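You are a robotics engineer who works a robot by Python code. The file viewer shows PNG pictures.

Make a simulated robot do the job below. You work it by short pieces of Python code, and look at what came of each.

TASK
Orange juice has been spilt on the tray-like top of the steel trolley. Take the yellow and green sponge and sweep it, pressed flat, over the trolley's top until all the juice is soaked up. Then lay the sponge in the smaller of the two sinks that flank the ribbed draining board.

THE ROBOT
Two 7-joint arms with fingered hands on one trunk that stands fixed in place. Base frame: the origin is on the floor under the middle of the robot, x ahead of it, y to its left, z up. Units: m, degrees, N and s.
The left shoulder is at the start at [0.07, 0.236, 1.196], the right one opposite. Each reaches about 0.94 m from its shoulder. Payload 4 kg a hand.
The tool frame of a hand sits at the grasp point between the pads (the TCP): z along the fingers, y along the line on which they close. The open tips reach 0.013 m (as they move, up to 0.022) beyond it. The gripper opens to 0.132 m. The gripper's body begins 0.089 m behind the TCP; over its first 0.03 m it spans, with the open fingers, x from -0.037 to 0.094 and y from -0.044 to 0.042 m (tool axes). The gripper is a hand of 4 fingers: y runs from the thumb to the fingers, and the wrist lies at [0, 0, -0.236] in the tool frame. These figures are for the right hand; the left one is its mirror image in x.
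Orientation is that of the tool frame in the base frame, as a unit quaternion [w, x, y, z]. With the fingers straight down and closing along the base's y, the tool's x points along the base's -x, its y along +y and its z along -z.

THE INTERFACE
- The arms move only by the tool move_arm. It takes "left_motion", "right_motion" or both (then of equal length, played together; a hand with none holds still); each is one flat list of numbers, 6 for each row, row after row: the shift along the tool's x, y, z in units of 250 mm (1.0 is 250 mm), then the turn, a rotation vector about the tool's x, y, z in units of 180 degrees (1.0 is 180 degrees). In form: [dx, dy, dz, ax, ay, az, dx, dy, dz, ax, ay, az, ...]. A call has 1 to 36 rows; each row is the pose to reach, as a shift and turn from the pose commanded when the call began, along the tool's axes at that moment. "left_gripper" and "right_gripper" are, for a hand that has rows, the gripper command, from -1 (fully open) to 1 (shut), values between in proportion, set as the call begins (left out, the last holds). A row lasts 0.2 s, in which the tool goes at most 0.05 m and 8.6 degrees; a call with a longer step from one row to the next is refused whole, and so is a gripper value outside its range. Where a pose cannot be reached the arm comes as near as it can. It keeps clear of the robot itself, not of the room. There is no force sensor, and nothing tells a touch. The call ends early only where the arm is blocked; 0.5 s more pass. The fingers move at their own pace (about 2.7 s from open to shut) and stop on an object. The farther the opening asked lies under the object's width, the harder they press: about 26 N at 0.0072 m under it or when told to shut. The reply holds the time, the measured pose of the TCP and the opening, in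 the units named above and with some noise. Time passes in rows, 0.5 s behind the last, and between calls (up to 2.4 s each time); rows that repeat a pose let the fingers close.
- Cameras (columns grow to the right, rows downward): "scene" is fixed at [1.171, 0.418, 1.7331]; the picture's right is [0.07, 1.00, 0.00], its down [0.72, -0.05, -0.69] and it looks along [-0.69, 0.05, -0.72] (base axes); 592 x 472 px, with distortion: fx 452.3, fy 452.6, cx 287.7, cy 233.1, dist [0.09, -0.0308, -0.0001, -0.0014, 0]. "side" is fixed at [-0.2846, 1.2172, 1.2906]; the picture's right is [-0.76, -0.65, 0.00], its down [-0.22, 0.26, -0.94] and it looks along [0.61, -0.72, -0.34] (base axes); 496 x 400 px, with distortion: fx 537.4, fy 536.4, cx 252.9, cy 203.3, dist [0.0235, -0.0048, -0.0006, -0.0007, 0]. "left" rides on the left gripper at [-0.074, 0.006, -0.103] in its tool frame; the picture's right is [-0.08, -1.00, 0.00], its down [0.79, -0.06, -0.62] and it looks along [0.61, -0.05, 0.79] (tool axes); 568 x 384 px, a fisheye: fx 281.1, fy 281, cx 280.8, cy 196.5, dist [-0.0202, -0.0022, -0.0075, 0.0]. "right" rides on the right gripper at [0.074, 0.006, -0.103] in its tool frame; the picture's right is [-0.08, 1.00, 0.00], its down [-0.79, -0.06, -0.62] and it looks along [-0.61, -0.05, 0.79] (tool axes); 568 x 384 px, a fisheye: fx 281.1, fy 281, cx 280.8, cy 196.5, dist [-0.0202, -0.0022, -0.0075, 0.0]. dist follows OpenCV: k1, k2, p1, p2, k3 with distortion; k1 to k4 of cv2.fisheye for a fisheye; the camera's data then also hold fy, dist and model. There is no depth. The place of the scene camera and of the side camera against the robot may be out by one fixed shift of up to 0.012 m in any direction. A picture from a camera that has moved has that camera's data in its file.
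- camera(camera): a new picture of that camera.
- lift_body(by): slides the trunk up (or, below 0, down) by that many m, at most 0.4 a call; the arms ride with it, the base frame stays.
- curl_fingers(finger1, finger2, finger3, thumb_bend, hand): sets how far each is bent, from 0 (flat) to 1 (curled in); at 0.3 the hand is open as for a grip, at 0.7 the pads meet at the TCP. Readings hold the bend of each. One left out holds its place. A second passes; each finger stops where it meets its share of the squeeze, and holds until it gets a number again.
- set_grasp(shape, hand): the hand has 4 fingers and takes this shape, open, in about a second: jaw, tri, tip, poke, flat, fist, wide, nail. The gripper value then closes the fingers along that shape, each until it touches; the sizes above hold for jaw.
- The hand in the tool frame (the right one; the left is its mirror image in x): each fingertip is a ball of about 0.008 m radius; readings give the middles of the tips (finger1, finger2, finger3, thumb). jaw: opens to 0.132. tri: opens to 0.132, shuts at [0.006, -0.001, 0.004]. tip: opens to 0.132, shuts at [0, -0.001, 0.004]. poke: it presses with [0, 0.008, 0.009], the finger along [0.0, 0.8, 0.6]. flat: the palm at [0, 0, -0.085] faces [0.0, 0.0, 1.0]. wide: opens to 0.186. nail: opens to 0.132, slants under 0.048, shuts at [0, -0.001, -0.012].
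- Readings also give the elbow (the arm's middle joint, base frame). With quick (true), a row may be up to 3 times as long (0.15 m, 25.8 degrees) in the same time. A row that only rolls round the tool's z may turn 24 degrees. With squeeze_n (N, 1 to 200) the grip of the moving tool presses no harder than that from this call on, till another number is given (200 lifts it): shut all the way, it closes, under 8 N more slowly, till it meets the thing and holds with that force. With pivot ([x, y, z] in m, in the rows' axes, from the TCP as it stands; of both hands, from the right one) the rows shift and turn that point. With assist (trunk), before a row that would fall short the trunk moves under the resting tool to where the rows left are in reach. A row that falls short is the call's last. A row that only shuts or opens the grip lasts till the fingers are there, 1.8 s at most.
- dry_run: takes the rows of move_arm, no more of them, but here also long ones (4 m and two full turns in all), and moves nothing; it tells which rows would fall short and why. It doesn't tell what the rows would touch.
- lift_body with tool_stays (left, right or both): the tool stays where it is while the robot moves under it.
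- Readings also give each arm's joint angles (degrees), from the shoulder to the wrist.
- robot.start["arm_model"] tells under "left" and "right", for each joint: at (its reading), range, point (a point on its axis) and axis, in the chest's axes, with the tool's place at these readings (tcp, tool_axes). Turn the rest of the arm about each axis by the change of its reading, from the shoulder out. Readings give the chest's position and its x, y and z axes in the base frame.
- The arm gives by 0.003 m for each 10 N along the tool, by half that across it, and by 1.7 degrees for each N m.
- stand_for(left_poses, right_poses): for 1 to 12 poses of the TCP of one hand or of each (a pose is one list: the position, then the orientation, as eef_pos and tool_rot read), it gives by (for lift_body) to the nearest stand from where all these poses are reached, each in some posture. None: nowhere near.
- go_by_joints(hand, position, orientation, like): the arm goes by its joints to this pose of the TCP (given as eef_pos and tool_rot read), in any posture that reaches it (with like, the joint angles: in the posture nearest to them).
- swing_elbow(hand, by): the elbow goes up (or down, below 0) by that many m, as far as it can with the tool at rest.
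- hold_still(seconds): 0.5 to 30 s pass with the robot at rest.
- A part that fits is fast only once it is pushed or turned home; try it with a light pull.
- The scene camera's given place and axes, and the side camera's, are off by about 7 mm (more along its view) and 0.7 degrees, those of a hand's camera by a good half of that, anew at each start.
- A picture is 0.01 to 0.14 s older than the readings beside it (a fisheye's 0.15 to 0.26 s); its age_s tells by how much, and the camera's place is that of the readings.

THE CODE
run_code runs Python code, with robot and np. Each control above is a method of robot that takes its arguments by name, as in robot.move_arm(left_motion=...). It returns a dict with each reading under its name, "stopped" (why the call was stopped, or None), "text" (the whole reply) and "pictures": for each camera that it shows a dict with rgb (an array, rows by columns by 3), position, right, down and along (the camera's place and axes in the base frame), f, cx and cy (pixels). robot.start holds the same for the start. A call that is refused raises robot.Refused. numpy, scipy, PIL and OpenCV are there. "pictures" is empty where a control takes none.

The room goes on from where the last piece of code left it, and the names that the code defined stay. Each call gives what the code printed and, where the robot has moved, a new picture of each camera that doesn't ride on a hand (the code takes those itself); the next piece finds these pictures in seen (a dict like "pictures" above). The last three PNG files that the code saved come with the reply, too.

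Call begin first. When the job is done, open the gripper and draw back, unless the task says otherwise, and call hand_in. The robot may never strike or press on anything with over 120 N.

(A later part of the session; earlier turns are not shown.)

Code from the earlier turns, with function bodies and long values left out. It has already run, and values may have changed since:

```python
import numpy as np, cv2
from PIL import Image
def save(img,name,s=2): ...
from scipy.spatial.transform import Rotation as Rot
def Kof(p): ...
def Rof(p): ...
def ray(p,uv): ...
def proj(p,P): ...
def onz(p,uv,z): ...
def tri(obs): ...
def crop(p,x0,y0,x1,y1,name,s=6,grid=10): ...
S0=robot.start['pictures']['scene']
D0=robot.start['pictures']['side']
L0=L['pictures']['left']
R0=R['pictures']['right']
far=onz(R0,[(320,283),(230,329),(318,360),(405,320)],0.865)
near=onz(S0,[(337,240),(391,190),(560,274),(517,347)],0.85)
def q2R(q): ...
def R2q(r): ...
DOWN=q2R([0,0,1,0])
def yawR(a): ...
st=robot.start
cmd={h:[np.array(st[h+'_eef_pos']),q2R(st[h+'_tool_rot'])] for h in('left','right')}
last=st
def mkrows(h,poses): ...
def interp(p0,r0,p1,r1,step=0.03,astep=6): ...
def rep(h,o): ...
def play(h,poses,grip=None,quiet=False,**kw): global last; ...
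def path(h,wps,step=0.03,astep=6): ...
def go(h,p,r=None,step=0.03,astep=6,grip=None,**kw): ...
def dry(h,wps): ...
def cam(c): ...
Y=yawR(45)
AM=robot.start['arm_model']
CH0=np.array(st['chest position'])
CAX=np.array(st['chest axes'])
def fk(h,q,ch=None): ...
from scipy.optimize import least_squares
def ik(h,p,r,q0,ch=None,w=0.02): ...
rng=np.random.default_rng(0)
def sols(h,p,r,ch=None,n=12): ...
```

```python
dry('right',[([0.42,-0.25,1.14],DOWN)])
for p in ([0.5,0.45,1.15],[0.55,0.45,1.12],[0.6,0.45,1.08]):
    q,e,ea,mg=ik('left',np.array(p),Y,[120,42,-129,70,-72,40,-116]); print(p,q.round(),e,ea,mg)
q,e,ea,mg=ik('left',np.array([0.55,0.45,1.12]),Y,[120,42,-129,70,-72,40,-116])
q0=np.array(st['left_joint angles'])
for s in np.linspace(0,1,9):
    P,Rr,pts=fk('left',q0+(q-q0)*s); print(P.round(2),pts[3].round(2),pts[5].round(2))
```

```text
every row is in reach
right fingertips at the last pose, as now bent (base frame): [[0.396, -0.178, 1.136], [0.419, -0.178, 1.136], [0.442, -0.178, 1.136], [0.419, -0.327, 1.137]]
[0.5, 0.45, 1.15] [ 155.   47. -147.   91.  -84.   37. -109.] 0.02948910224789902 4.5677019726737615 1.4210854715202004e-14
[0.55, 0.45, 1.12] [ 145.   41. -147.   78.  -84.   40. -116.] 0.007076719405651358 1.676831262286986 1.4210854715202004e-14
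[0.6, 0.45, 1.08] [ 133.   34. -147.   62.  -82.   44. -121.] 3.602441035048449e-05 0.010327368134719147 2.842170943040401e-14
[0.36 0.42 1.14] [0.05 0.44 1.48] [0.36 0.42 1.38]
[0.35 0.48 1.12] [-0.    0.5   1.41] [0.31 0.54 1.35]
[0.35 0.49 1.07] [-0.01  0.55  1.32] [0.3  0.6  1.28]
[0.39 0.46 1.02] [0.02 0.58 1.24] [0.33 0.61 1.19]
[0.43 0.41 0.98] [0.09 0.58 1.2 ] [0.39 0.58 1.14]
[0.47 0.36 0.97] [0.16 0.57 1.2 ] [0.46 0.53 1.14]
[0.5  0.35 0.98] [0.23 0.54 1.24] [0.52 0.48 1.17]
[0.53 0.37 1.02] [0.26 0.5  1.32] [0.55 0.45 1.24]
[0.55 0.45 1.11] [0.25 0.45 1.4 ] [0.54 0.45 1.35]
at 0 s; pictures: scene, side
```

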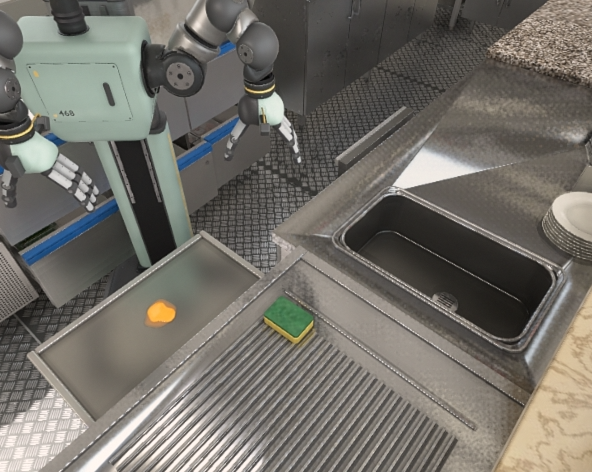

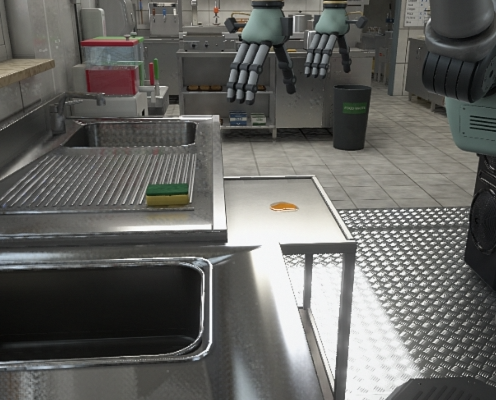

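```python
for dz in (0.08,0.14):
  for p in ([0.55,0.40,1.10],[0.62,0.455,1.0],[0.62,0.455,0.89],[0.52,0.15,0.98],[0.52,0.15,0.82],[0.6,0.08,0.82],[0.36,0.79,1.0]):
    q,e,ea,mg=ik('left',np.array(p),Y,[110,42,-125,70,-66,30,-100],CH0+[0,0,dz]); print(dz,p,q.round(),round(e,4),round(ea,1),round(mg))
o=go('right',[0.42,-0.25,1.14],DOWN)
o=robot.lift_body(by=0.12); print(o['text'])
```

```text
0.08 [0.55, 0.4, 1.1] [ 135.   46. -139.   89.  -77.   30. -102.] 0.0 0.0 7
0.08 [0.62, 0.455, 1.0] [ 113.   41. -132.   62.  -74.   27. -116.] 0.0 0.0 10
0.08 [0.62, 0.455, 0.89] [  96.   42. -122.   57.  -69.   18. -118.] 0.0 0.0 15
0.08 [0.52, 0.15, 0.98] [ 115.   27. -122.  104.  -65.   16.  -61.] 0.0 0.0 19
0.08 [0.52, 0.15, 0.82] [  89.   27. -116.   93.  -64.   -2.  -70.] 0.0 0.0 20
0.08 [0.6, 0.08, 0.82] [  88.   10. -116.   66.  -65.    8.  -76.] 0.0 0.0 19
0.08 [0.36, 0.79, 1.0] [ 126.   73. -147.   39.  -83.   23. -172.] 0.001 0.2 0
0.14 [0.55, 0.4, 1.1] [ 127.   49. -134.   90.  -75.   23. -100.] 0.0 0.0 9
0.14 [0.62, 0.455, 1.0] [ 104.   43. -126.   61.  -71.   22. -116.] 0.0 0.0 13
0.14 [0.62, 0.455, 0.89] [  87.   40. -117.   50.  -66.   16. -121.] 0.0 0.0 18
0.14 [0.52, 0.15, 0.98] [ 106.   28. -120.  101.  -65.    9.  -63.] 0.0 0.0 19
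0.14 [0.52, 0.15, 0.82] [  80.   26. -112.   85.  -63.   -7.  -76.] 0.0 0.0 21
0.14 [0.6, 0.08, 0.82] [  78.    7. -112.   56.  -64.    3.  -84.] 0.0 0.0 20
0.14 [0.36, 0.79, 1.0] [ 109.   75. -134.   39.  -77.   23. -170.] 0.0 0.0 2
right t 3.1 pos [ 0.421  -0.2501  1.1414] err mm [ 1.  -0.1  1.4] rot err [0.   0.11 0.  ] w 0.1317 stop None
t: 5.1
left_eef_pos: [0.3626, 0.4264, 1.262]
left_tool_rot: [-0.002, -0.001, 1.0, -0.001]
left_grip_width: 0.1317
left_shape: jaw
left_bend: [0.3, 0.3, 0.3, 0.3]
left_fingertips: [[-0.0229, 0.0744, 0.0049], [0.0003, 0.0742, 0.0049], [0.023, 0.0735, 0.0053], [-0.0006, -0.0762, 0.0038]]
left_joint angles: [9.6, 143.8, -0.6, 119.8, -66.3, 50.5, -144.1]
left_elbow: [0.054, 0.4411, 1.5991]
right_eef_pos: [0.4204, -0.25, 1.26]
right_tool_rot: [-0.001, 0.0, 1.0, -0.001]
right_grip_width: 0.1317
right_shape: jaw
right_bend: [0.3, 0.3, 0.3, 0.3]
right_fingertips: [[0.0236, 0.0744, 0.005], [0.0006, 0.0733, 0.0048], [-0.0229, 0.0738, 0.005], [0.0001, -0.0749, 0.004]]
right_joint angles: [157.9, 41.3, -129.4, 118.4, -79.6, 46.4, 63.9]
right_elbow: [0.1934, -0.4455, 1.5649]
trunk travel left (down, up): [-0.795, 0.145]
chest position: [0.0031, 0.0009, 1.3149]
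chest axes: [[1.0, 0.0, -0.0023], [0.0, 1.0, -0.0005], [0.0023, 0.0005, 1.0]]
at 5 s; pictures: scene, side
```

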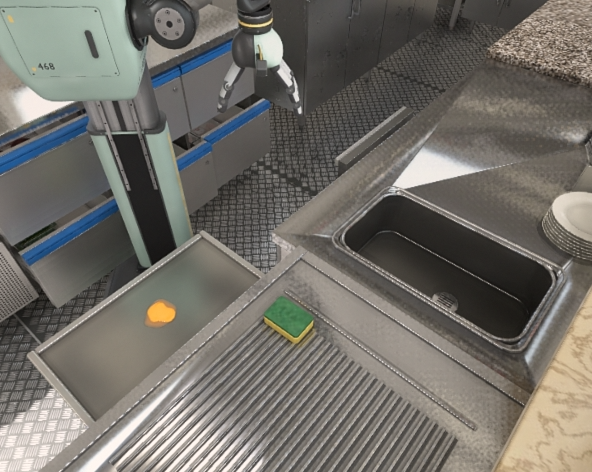

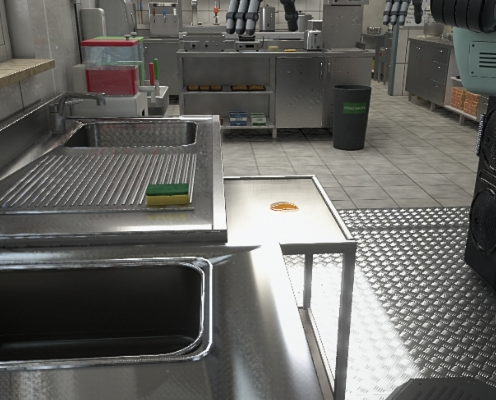

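```python
for h in cmd: cmd[h][0]=cmd[h][0]+[0,0,0.12]
tp=np.array([0.56,0.40,1.13])
q,e,ea,mg=ik('left',tp,Y,[127,49,-134,90,-75,23,-100],o['chest position']); print(q,e,mg)
try:
    o=robot.go_by_joints(hand='left',position=tp.tolist(),orientation=R2q(Y),like=q.tolist()); print(o['text'])
    cmd['left']=[tp,Y]; rep('left',o)
    L1=cam('left'); save(L1['rgb'],'l.png')
except robot.Refused as e: print('refused',e)
```

```text
[ 132.8363   44.8015 -138.4164   86.6418  -76.5565   29.6756 -102.2675] 1.3955009880244075e-05 7.443483083741441
t: 11.0
left_eef_pos: [0.5586, 0.401, 1.1296]
left_tool_rot: [-0.001, -0.382, 0.924, 0.0]
left_grip_width: 0.1318
left_shape: jaw
left_bend: [0.3, 0.3, 0.3, 0.3]
left_fingertips: [[-0.0229, 0.0744, 0.0049], [0.0003, 0.0742, 0.0049], [0.023, 0.0735, 0.0053], [-0.0006, -0.0762, 0.0038]]
left_joint angles: [131.4, 46.7, -134.3, 87.3, -79.6, 27.3, -102.8]
left_elbow: [0.2745, 0.4742, 1.4711]
right_eef_pos: [0.4198, -0.2511, 1.2612]
right_tool_rot: [-0.001, 0.0, 1.0, -0.001]
right_grip_width: 0.1317
right_shape: jaw
right_bend: [0.3, 0.3, 0.3, 0.3]
right_fingertips: [[0.0236, 0.0744, 0.005], [0.0006, 0.0733, 0.0048], [-0.0229, 0.0738, 0.005], [0.0001, -0.0749, 0.004]]
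right_joint angles: [158.3, 41.5, -129.6, 118.9, -79.4, 46.4, 64.1]
right_elbow: [0.19, -0.4458, 1.5638]
trunk travel left (down, up): [-0.795, 0.145]
chest position: [0.0053, 0.0009, 1.3161]
chest axes: [[1.0, 0.0, -0.0031], [0.0, 1.0, -0.0005], [0.0031, 0.0005, 1.0]]
left t 11.0 pos [0.5586 0.401  1.1296] err mm [-1.4  1.  -0.4] rot err [-0.04  0.11 -0.08] w 0.1318 stop None
at 11 s; pictures: scene, side, l.png
```

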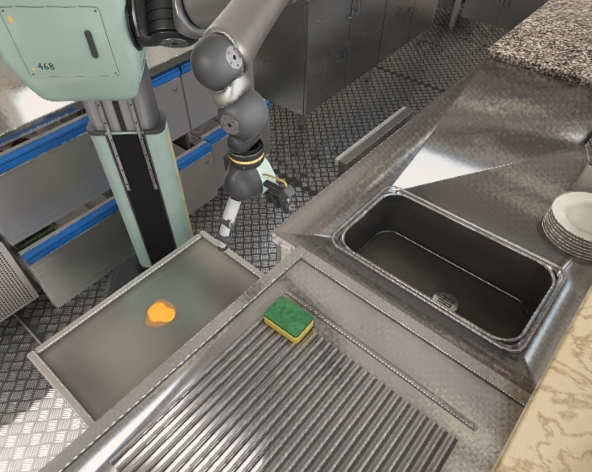

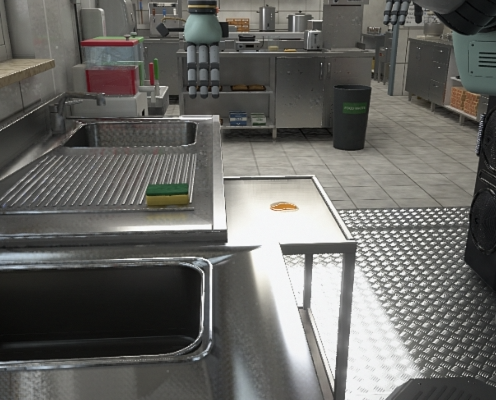

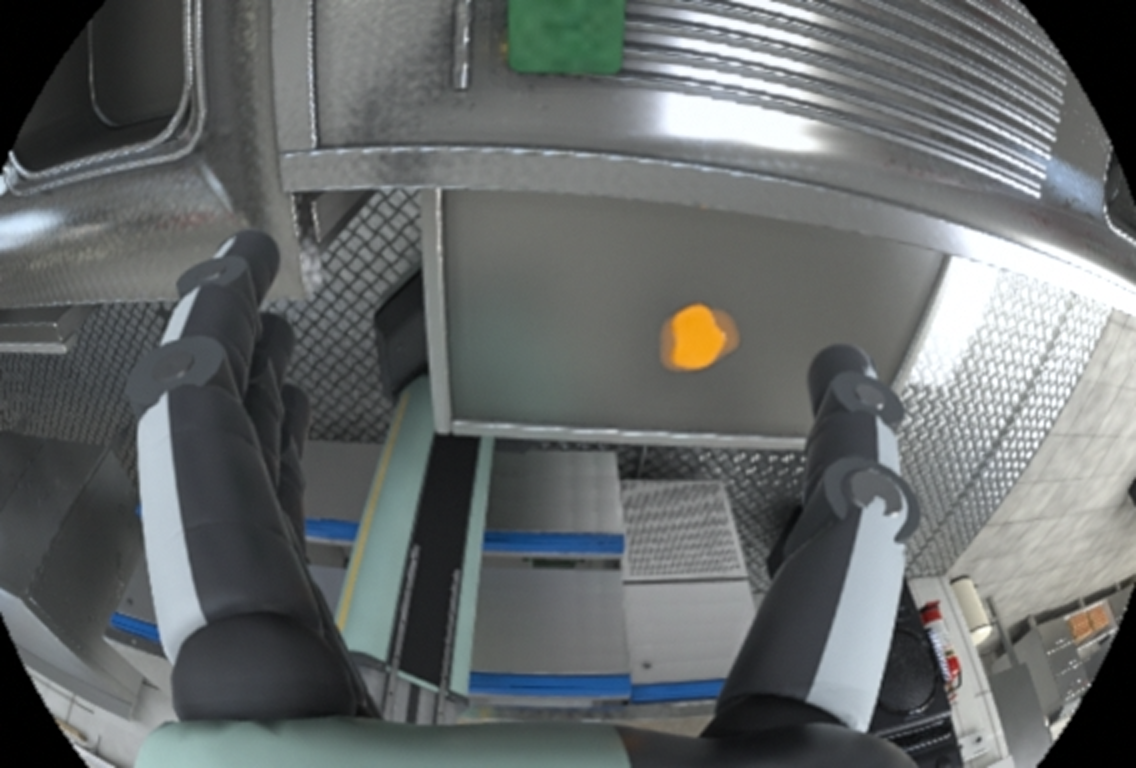

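```python
o=go('left',[0.622,0.455,1.04],Y); o=robot.hold_still(seconds=0.5); rep('left',o)
L2=cam('left'); save(L2['rgb'],'l2.png')
o=go('left',[0.622,0.455,0.96],Y); o=robot.hold_still(seconds=0.5); rep('left',o)
L3=cam('left'); save(L3['rgb'],'l3.png')
print(o['left_joint angles'],o['chest position'])
```

```text
left t 13.0 pos [0.6211 0.4548 1.0396] err mm [-0.9 -0.2 -0.4] rot err [-0.04  0.11 -0.08] w 0.1318 stop None
left t 13.5 pos [0.6207 0.4548 1.04  ] err mm [-1.3 -0.2  0. ] rot err [-0.04  0.11 -0.08] w 0.1318 stop None
left t 14.6 pos [0.6222 0.4549 0.9596] err mm [ 0.2 -0.1 -0.4] rot err [-0.04  0.11 -0.08] w 0.1318 stop None
left t 15.1 pos [0.6223 0.4549 0.9596] err mm [ 0.3 -0.1 -0.4] rot err [-0.04  0.11 -0.08] w 0.1318 stop None
[103.0, 42.2, -129.3, 61.6, -66.9, 22.5, -114.3] [0.0048, -0.0004, 1.3171]
at 15 s; pictures: scene, side, l2.png, l3.png
```

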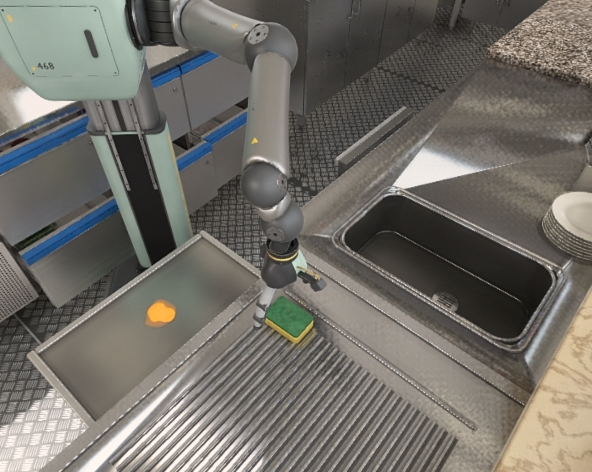

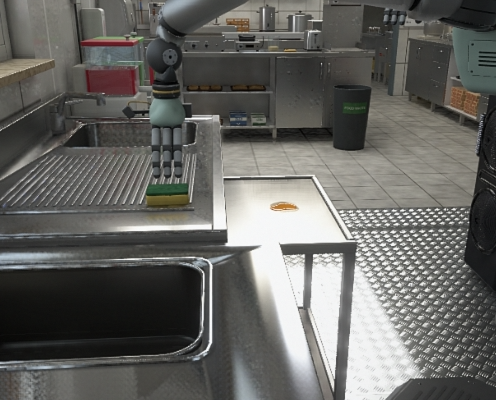

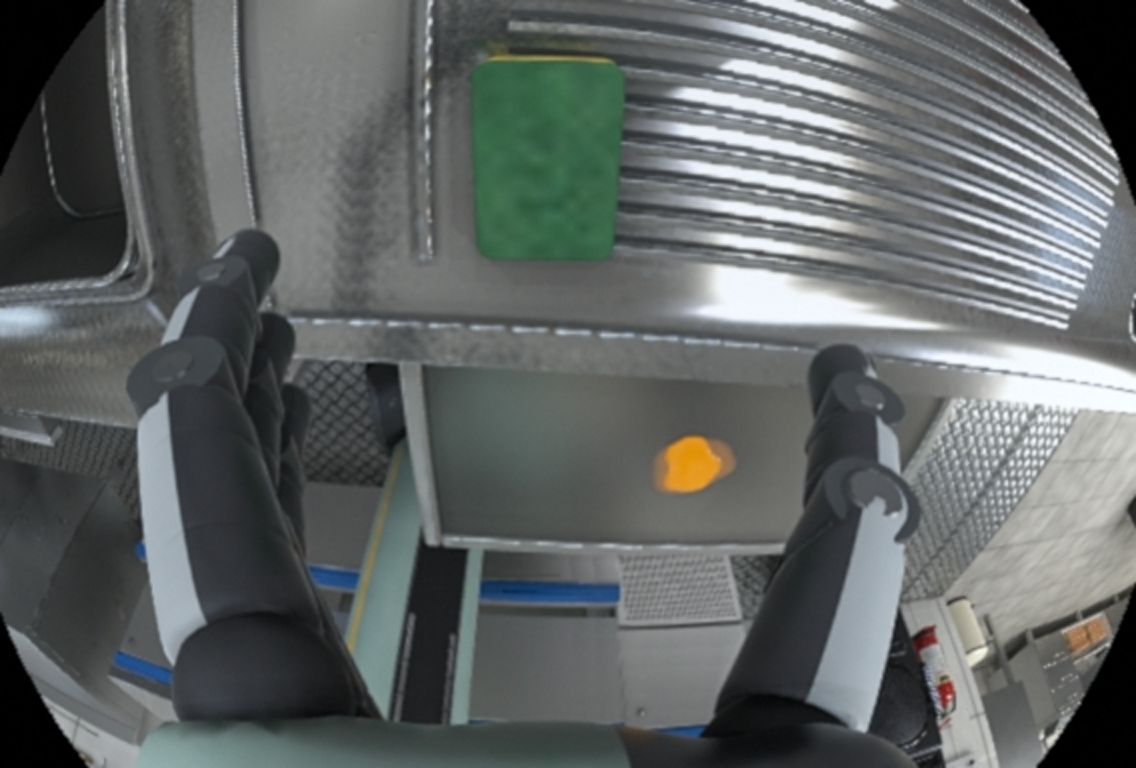

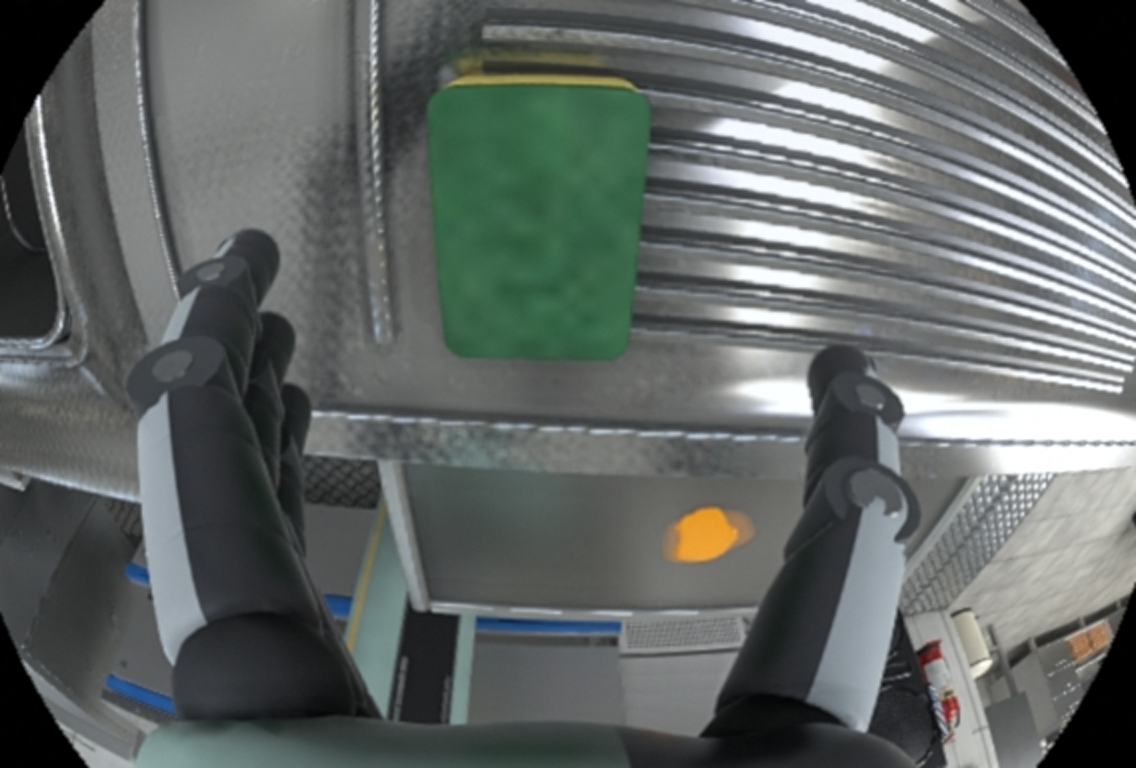

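```python
U=np.array([1,1,0])/2**.5; V=np.array([-1,1,0])/2**.5
def gmask(p):
    im=p['rgb'].astype(int); m=((im[...,1]-im[...,0]>25)&(im[...,1]-im[...,2]>12)).astype(np.uint8)
    n,lab,s,c=cv2.connectedComponentsWithStats(m); k=1+np.argmax(s[1:,4]); return (lab==k).astype(np.uint8)
def outline(m):
    big=cv2.resize(m*255,None,fx=4,fy=4,interpolation=cv2.INTER_LINEAR)>127
    c=max(cv2.findContours(big.astype(np.uint8),cv2.RETR_EXTERNAL,cv2.CHAIN_APPROX_NONE)[0],key=len)[:,0]
    return (c+0.5)/4-0.5
for z in (0.895,0.90,0.905,0.91,0.915):
    for nm,p in (('L2',L2),('L3',L3),('S0',S0)):
        P=onz(p,outline(gmask(p)),z)
        (cx,cy),(a,b),an=cv2.minAreaRect((P[:,:2]*1000).astype(np.float32))
        print(z,nm,round(cx,1),round(cy,1),round(a,1),round(b,1),round(an,1))
def omask(p,thr=45):
    im=p['rgb'].astype(int); return ((im[...,0]-im[...,2]>thr)&(im[...,0]-im[...,1]>15)).astype(np.uint8)
obs=[]
for p in (L1,L2,L3,R0,S0):
    m=omask(p,120); n,lab,s,c=cv2.connectedComponentsWithStats(m); k=1+np.argmax(s[1:,4]); obs.append((p,c[k])); print(c[k],s[k])
print(tri(obs)); print(tri(obs[:3])); print(tri(obs[:4]))
print('rod end',tri([(L1,(231,44.5)),(L2,(212.5,130)),(L3,(191,171))]))
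print('rib end',tri([(L2,(255,12)),(L3,(241.5,16))]))
```

```text
0.895 L2 621.7 465.6 96.2 66.6 47.9
0.895 L3 620.7 464.3 96.9 66.5 47.7
0.895 S0 617.2 457.8 94.6 66.6 47.2
0.9 L2 622.7 466.5 94.2 65.2 47.9
0.9 L3 622.2 465.7 94.0 64.5 47.7
0.9 S0 620.5 457.6 94.0 66.2 47.2
0.905 L2 623.7 467.4 92.3 63.9 47.9
0.905 L3 623.7 467.1 91.1 62.6 47.7
0.905 S0 623.8 457.3 93.4 65.8 47.2
0.91 L2 624.6 468.3 90.4 62.6 47.9
0.91 L3 625.2 468.4 88.2 60.6 47.7
0.91 S0 627.1 457.1 92.9 65.4 47.2
0.915 L2 625.6 469.2 88.4 61.2 47.9
0.915 L3 626.7 469.8 85.3 58.6 47.7
0.915 S0 630.4 456.9 92.3 65.0 47.2
[347.614 168.586] [336 153  27  31 645]
[344.8253 231.959 ] [332 219  28  26 561]
[351.8031 267.0993] [338 254  31  26 584]
[366.8825  75.6562] [349  58  38  34 928]
[160.4047 312.6884] [148 302  27  21 430]
(array([0.5215, 0.1561, 0.7883]), [array([0.1, 1.1]), array([0.4, 1.2]), array([-0.1,  0.8]), array([-0.5, -0.8]), array([1.9, 1.9])])
(array([0.5227, 0.1585, 0.7881]), [array([-0.1, -0.1]), array([0.3, 0.2]), array([-0.2, -0.2])])
(array([0.5225, 0.1576, 0.7873]), [array([0. , 0.1]), array([0.4, 0.2]), array([-0.1, -0.3]), array([ 0.2, -0.3])])
rod end (array([0.5338, 0.465 , 0.8714]), [array([-0.6, -0.2]), array([0.3, 0.1]), array([0.6, 0.1])])
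rib end (array([0.6544, 0.5224, 0.9116]), [array([0.8, 1.1]), array([-1.2, -1.6])])
at 15 s; pictures: none, as the robot has not moved
```

```python
YS=yawR(47.8)
print('tips in image',proj(L3,np.array(o['left_eef_pos'])+q2R(o['left_tool_rot']).apply(o['left_fingertips'])))
o=play('left',path('left',[([0.6225,0.4655,0.95],YS)])*5,grip=-0.35)
o=robot.hold_still(seconds=0.5)
print(o['left_fingertips'],o['left_grip_width'],o['left_bend'])
L4=cam('left'); im=cv2.resize(L4['rgb'],None,fx=2,fy=2,interpolation=cv2.INTER_CUBIC)
for u in proj(L4,np.array(o['left_eef_pos'])+q2R(o['left_tool_rot']).apply(o['left_fingertips'])): cv2.circle(im,(int(u[0]*2+1),int(u[1]*2+1)),3,(255,0,0),-1)
Image.fromarray(im).save('l.png')
D=cam('side'); crop(D,120,130,220,220,'b.png',10)
print(proj(D,np.array(o['left_eef_pos'])+q2R(o['left_tool_rot']).apply(o['left_fingertips'])))
```

```text
tips in image [[122.367  128.8096]
 [131.7477 170.3735]
 [142.357  204.5994]
 [424.8729 188.789 ]]
left t 16.5 pos [0.6235 0.466  0.9491] err mm [ 1.   0.5 -0.9] rot err [-0.09  0.21 -0.  ] w 0.0925 stop None
[[-0.0228, 0.0529, 0.005], [0.0001, 0.0525, 0.0045], [0.0225, 0.053, 0.0054], [0.0002, -0.0539, 0.0044]] 0.0894 [0.43, 0.43, 0.43, 0.43]
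[[149.7116 180.5662]
 [160.5036 179.848 ]
 [171.0318 179.8827]
 [161.9166 166.4581]]
at 17 s; pictures: scene, side, l.png, b.png
```

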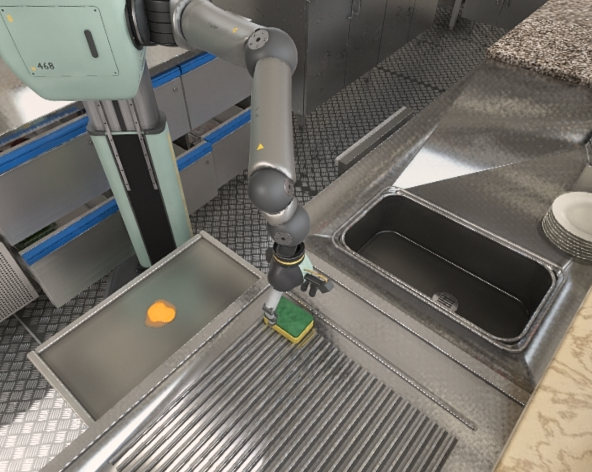

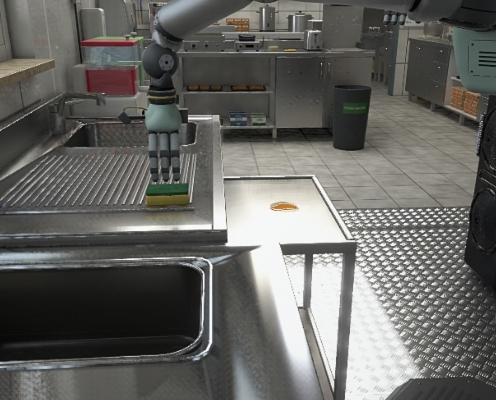

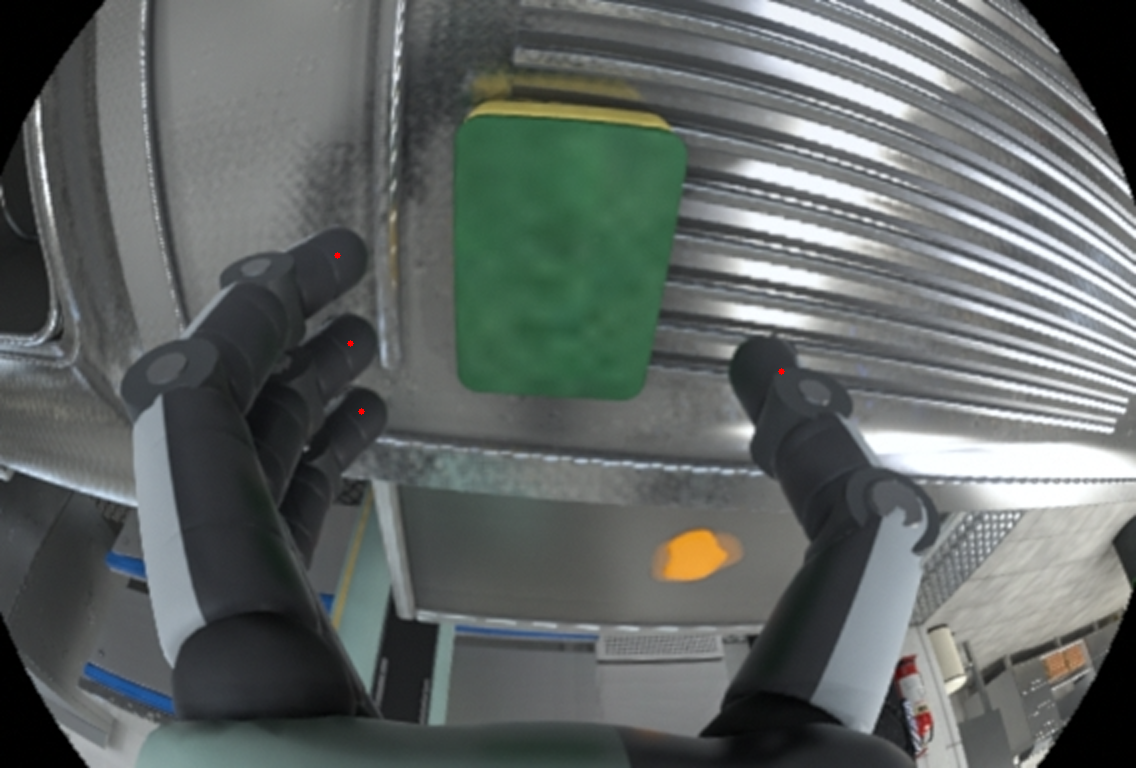

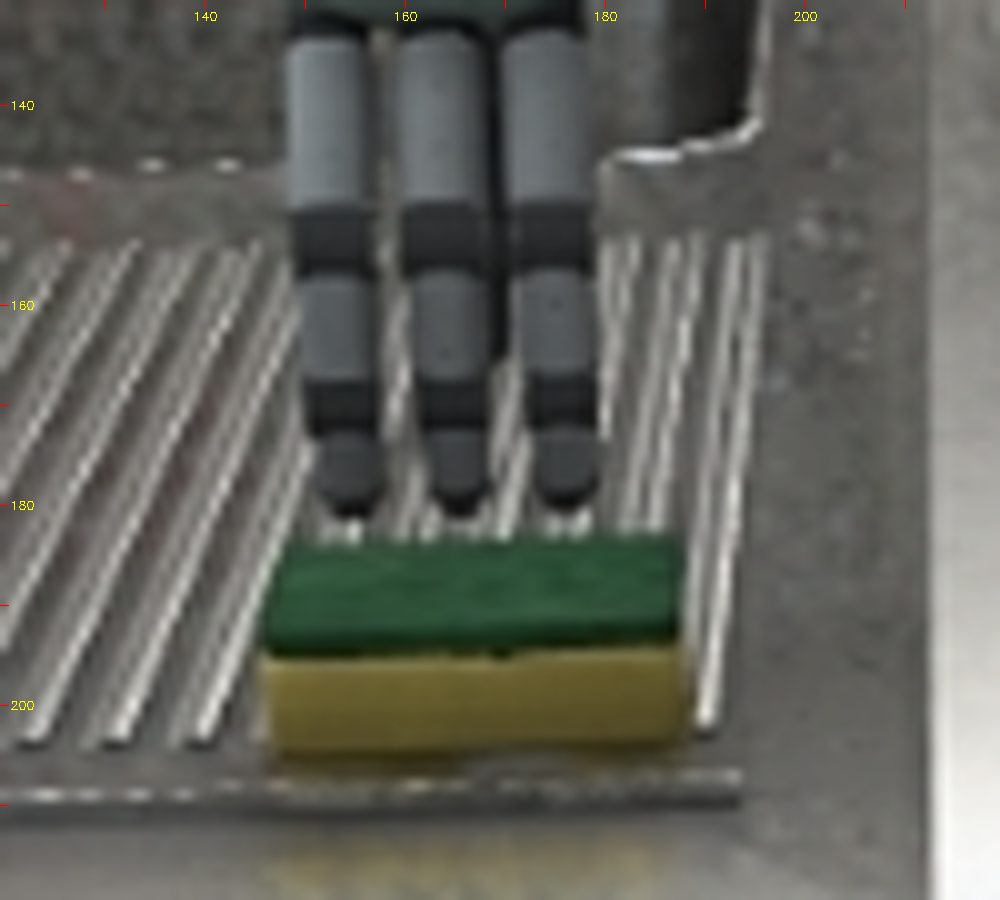

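```python
o=go('left',[0.6222,0.465,0.915],YS,step=0.012)
o=go('left',[0.6222,0.465,0.891],YS,step=0.006)
o=robot.hold_still(seconds=0.5); rep('left',o)
L5=cam('left'); save(L5['rgb'],'l.png')
D=cam('side'); crop(D,120,140,220,220,'b.png',10)
S=cam('scene'); crop(S,240,270,340,360,'a.png',10)
```

```text
left t 18.0 pos [0.6225 0.4641 0.9141] err mm [ 0.3 -0.9 -0.9] rot err [ 0.06  0.15 -0.  ] w 0.0896 stop None
left t 19.3 pos [0.6225 0.4651 0.8915] err mm [0.3 0.1 0.5] rot err [ 0.01  0.26 -0.  ] w 0.0896 stop None
left t 19.8 pos [0.622  0.4649 0.8911] err mm [-0.2 -0.1  0.1] rot err [-0.05  0.1  -0.  ] w 0.0896 stop None
at 20 s; pictures: scene, side, l.png, b.png, a.png
```

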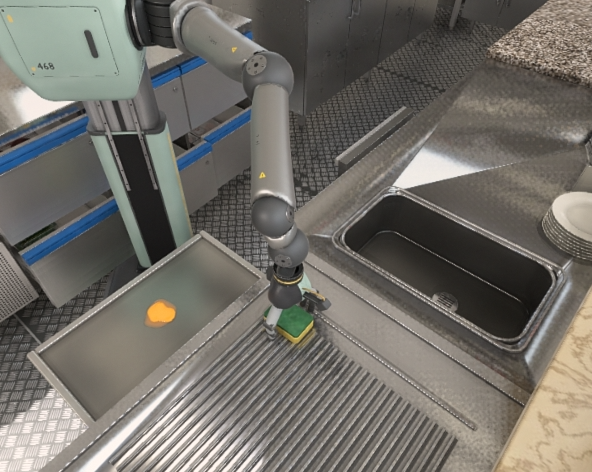

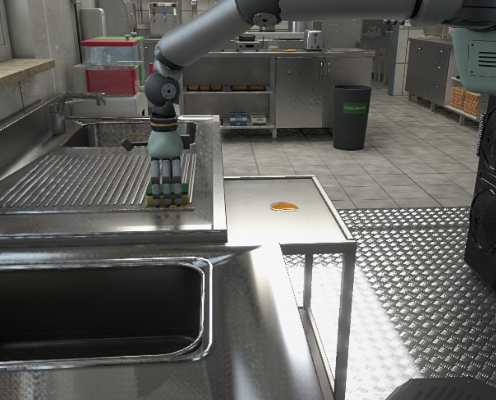

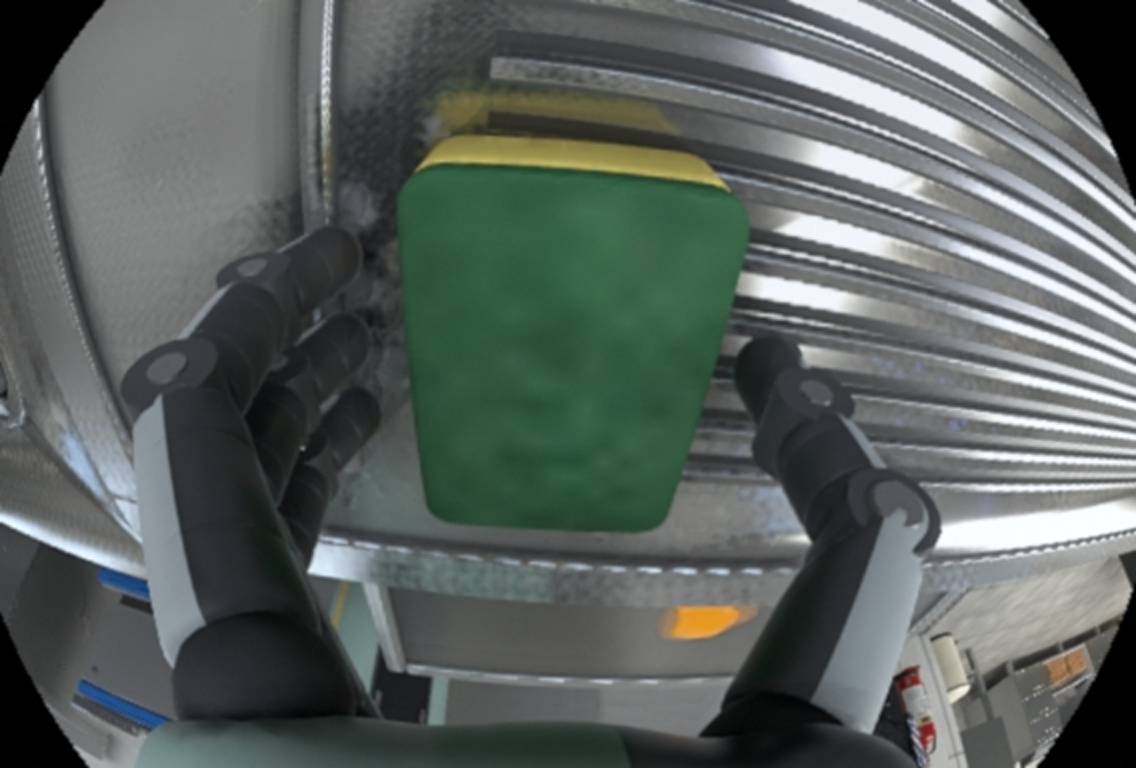

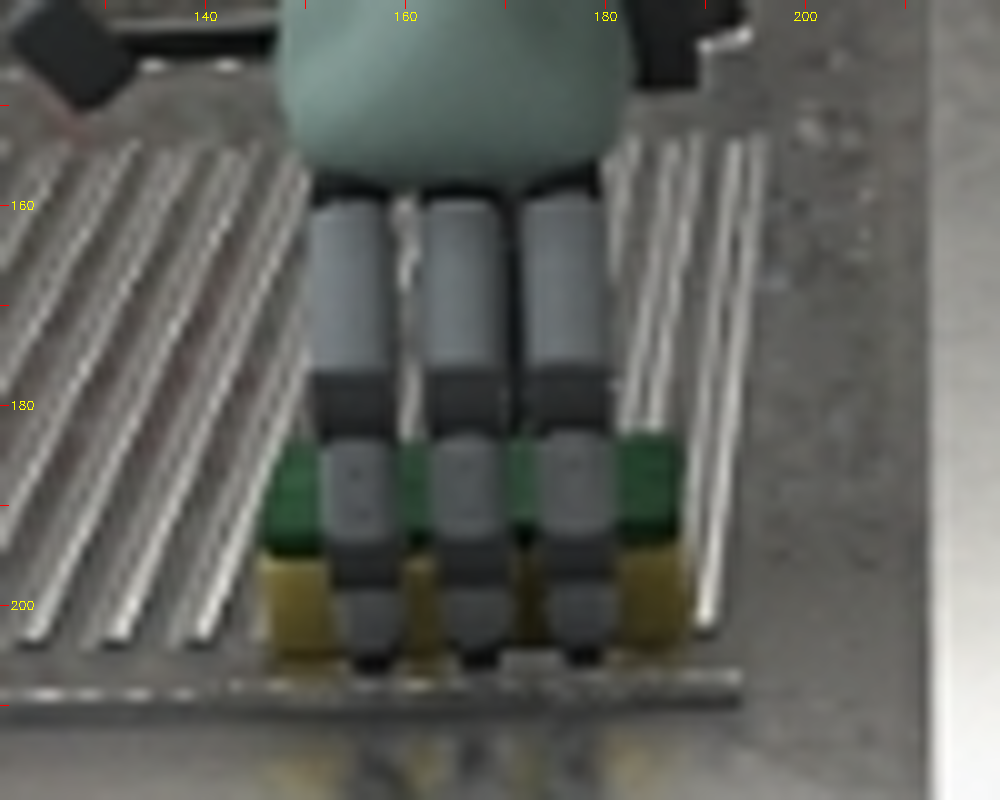

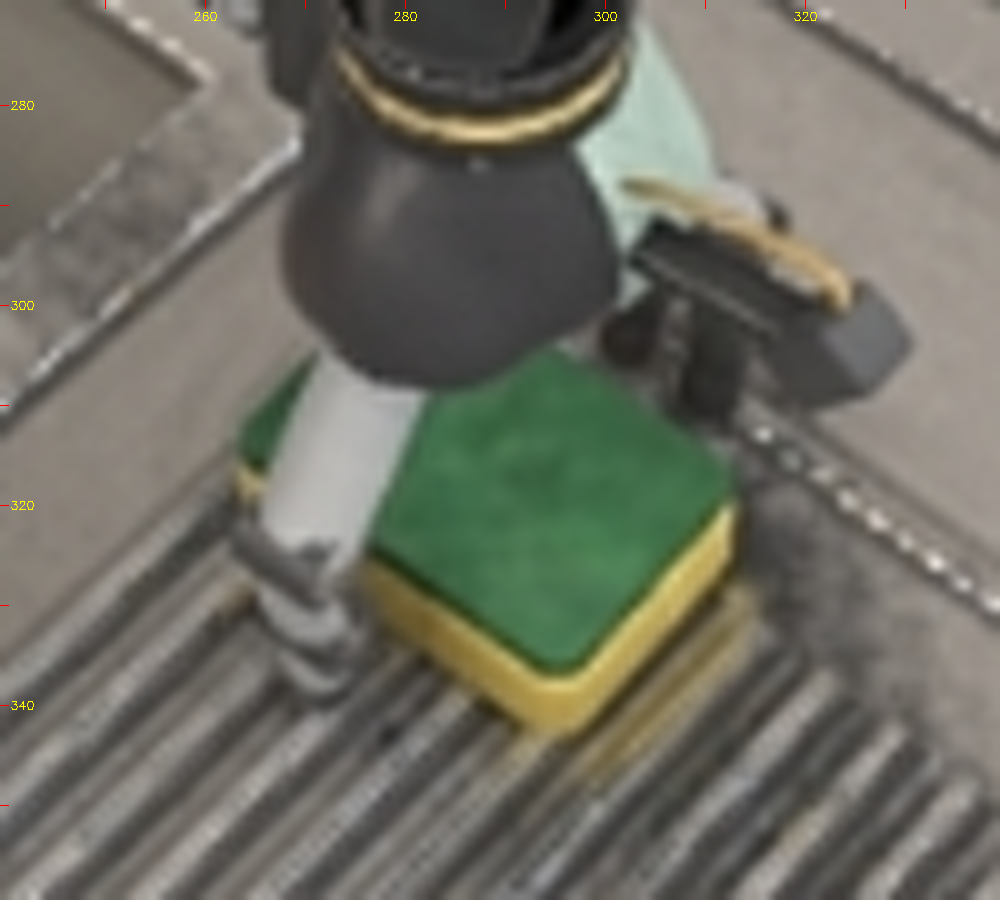

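```python
o=go('left',[0.6222,0.465,0.8925],YS)
o=play('left',[tuple(cmd['left'])]*6,grip=1,squeeze_n=18)
o=robot.hold_still(seconds=0.5); rep('left',o)
print(o['left_fingertips'],o['left_grip_width'],o['left_bend'])
L6=cam('left'); save(L6['rgb'],'l.png')
D=cam('side'); crop(D,120,140,220,220,'b.png',10)
S=cam('scene'); crop(S,240,270,340,360,'a.png',10)
```

```text
left t 20.2 pos [0.6221 0.464  0.8918] err mm [-0.1 -1.  -0.7] rot err [ 0.01  0.26 -0.  ] w 0.0896 stop None
left t 23.1 pos [0.6221 0.464  0.8919] err mm [-0.1 -1.  -0.6] rot err [ 0.01  0.26 -0.  ] w 0.0506 stop None
left t 23.6 pos [0.6221 0.4641 0.8919] err mm [-0.1 -0.9 -0.6] rot err [-0.05  0.1  -0.  ] w 0.0455 stop None
[[-0.0228, 0.0187, 0.0052], [-0.0009, 0.0183, 0.0065], [0.0228, 0.0173, 0.0063], [0.0001, -0.0514, 0.0033]] 0.0455 [0.64, 0.64, 0.64, 0.47]
at 24 s; pictures: scene, side, l.png, b.png, a.png
```

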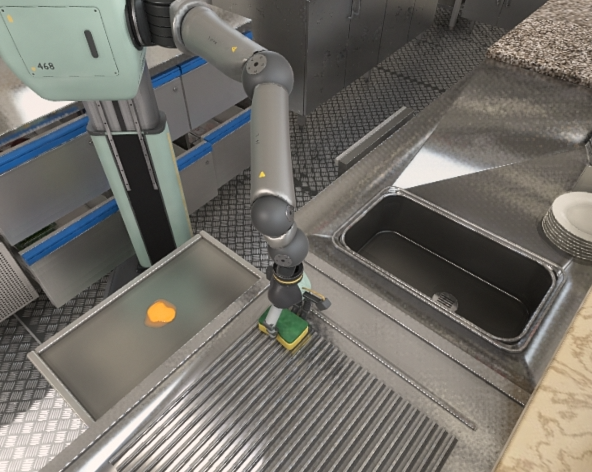

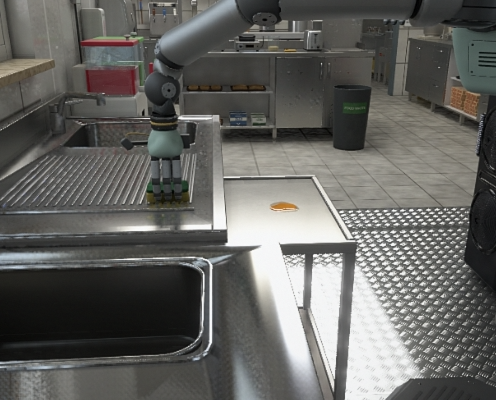

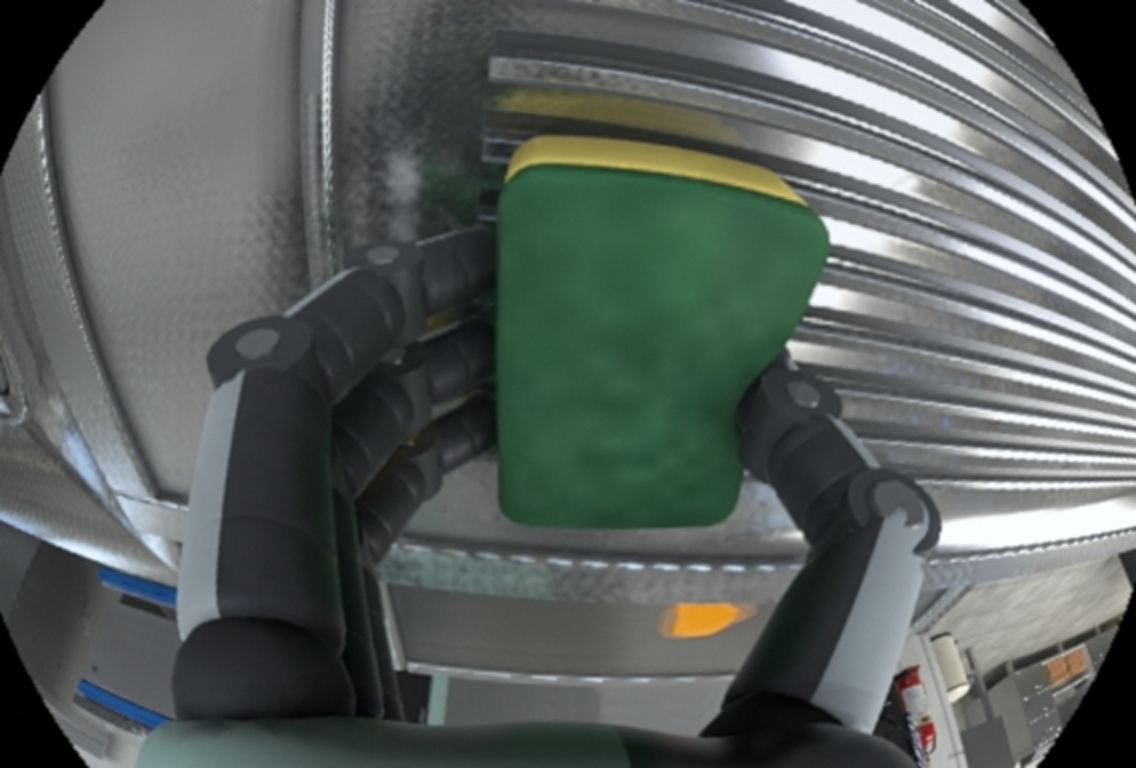

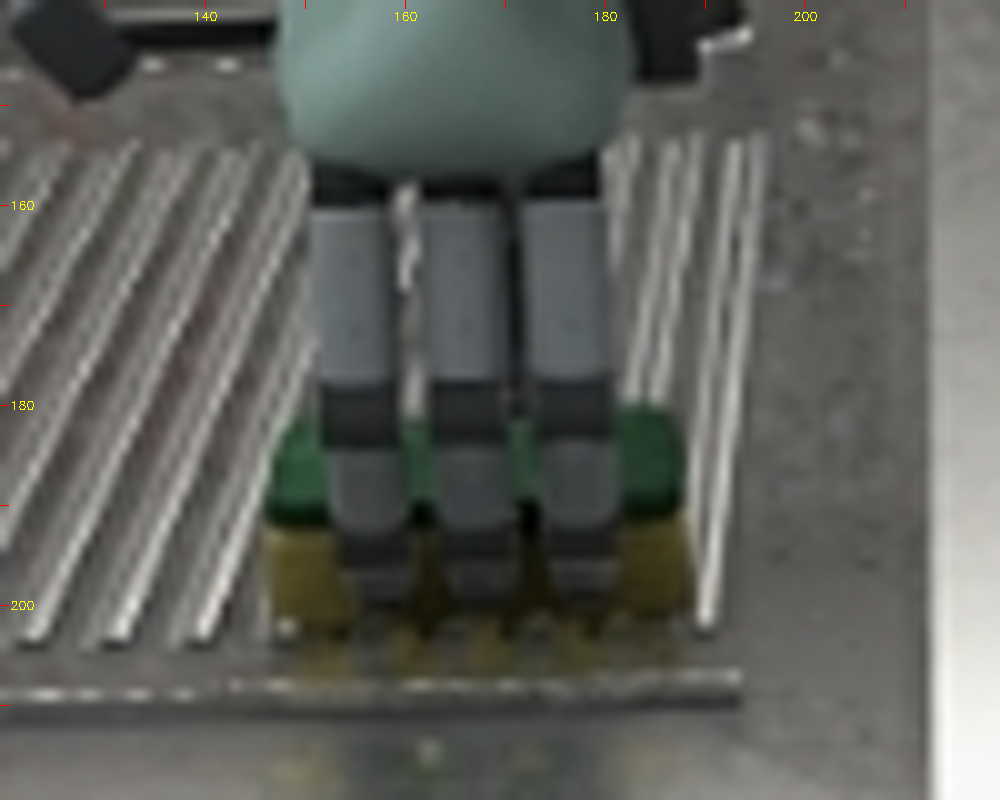

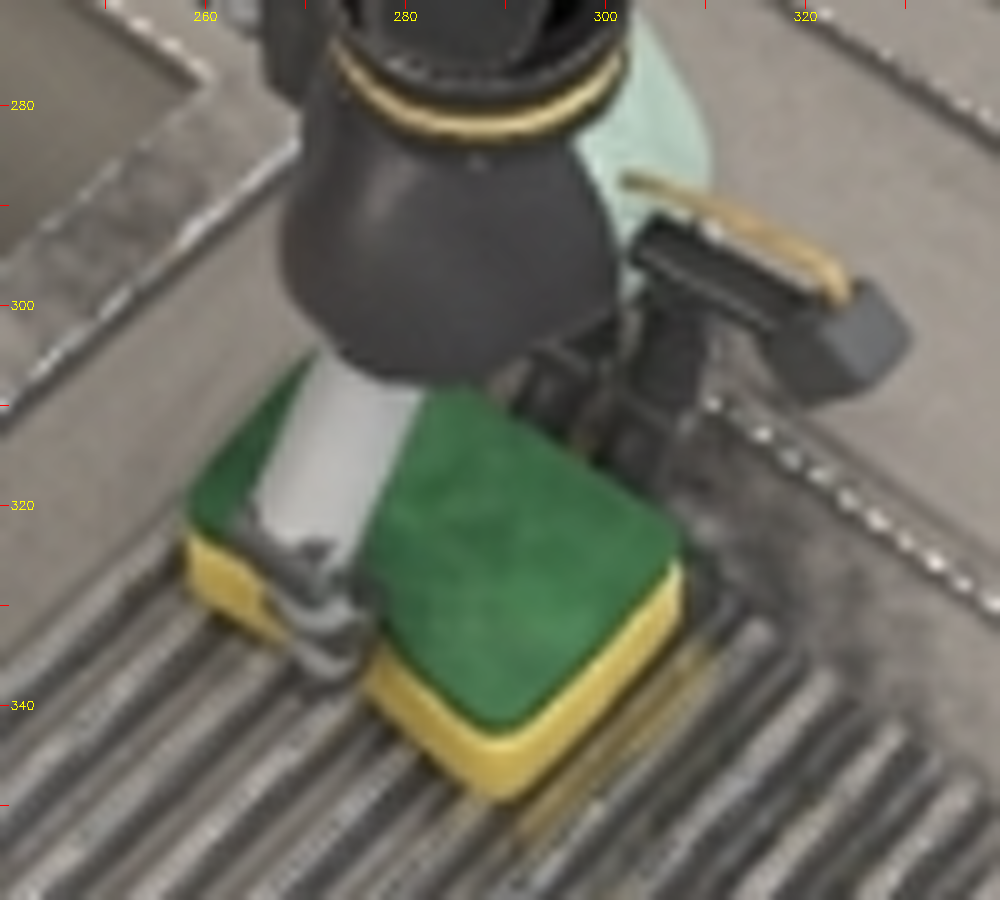

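```python
o=robot.hold_still(seconds=1.5); print(o['left_fingertips'],o['left_grip_width'],o['left_bend'])
o=go('left',[0.6222,0.465,0.9225],YS,step=0.006)
o=robot.hold_still(seconds=0.5); print(o['left_fingertips'],o['left_grip_width'],o['left_bend'])
L7=cam('left'); save(L7['rgb'],'l.png')
D=cam('side'); crop(D,120,140,220,220,'b.png',10)
S=cam('scene'); crop(S,240,270,340,360,'a.png',10)
```

```text
[[-0.0232, 0.0008, 0.0036], [0.0002, 0.0017, 0.0038], [0.0231, -0.0004, 0.0032], [-0.0002, -0.0438, 0.0035]] 0.0287 [0.73, 0.73, 0.73, 0.5]
left t 26.7 pos [0.623  0.4655 0.9229] err mm [0.8 0.5 0.4] rot err [0.  0.  0.1] w 0.0231 stop None
[[-0.023, -0.0012, 0.0037], [0.0001, 0.0002, 0.0053], [0.023, -0.0014, 0.0046], [0.0007, -0.04, 0.0031]] 0.0231 [0.74, 0.73, 0.73, 0.51]
at 27 s; pictures: scene, side, l.png, b.png, a.png
```

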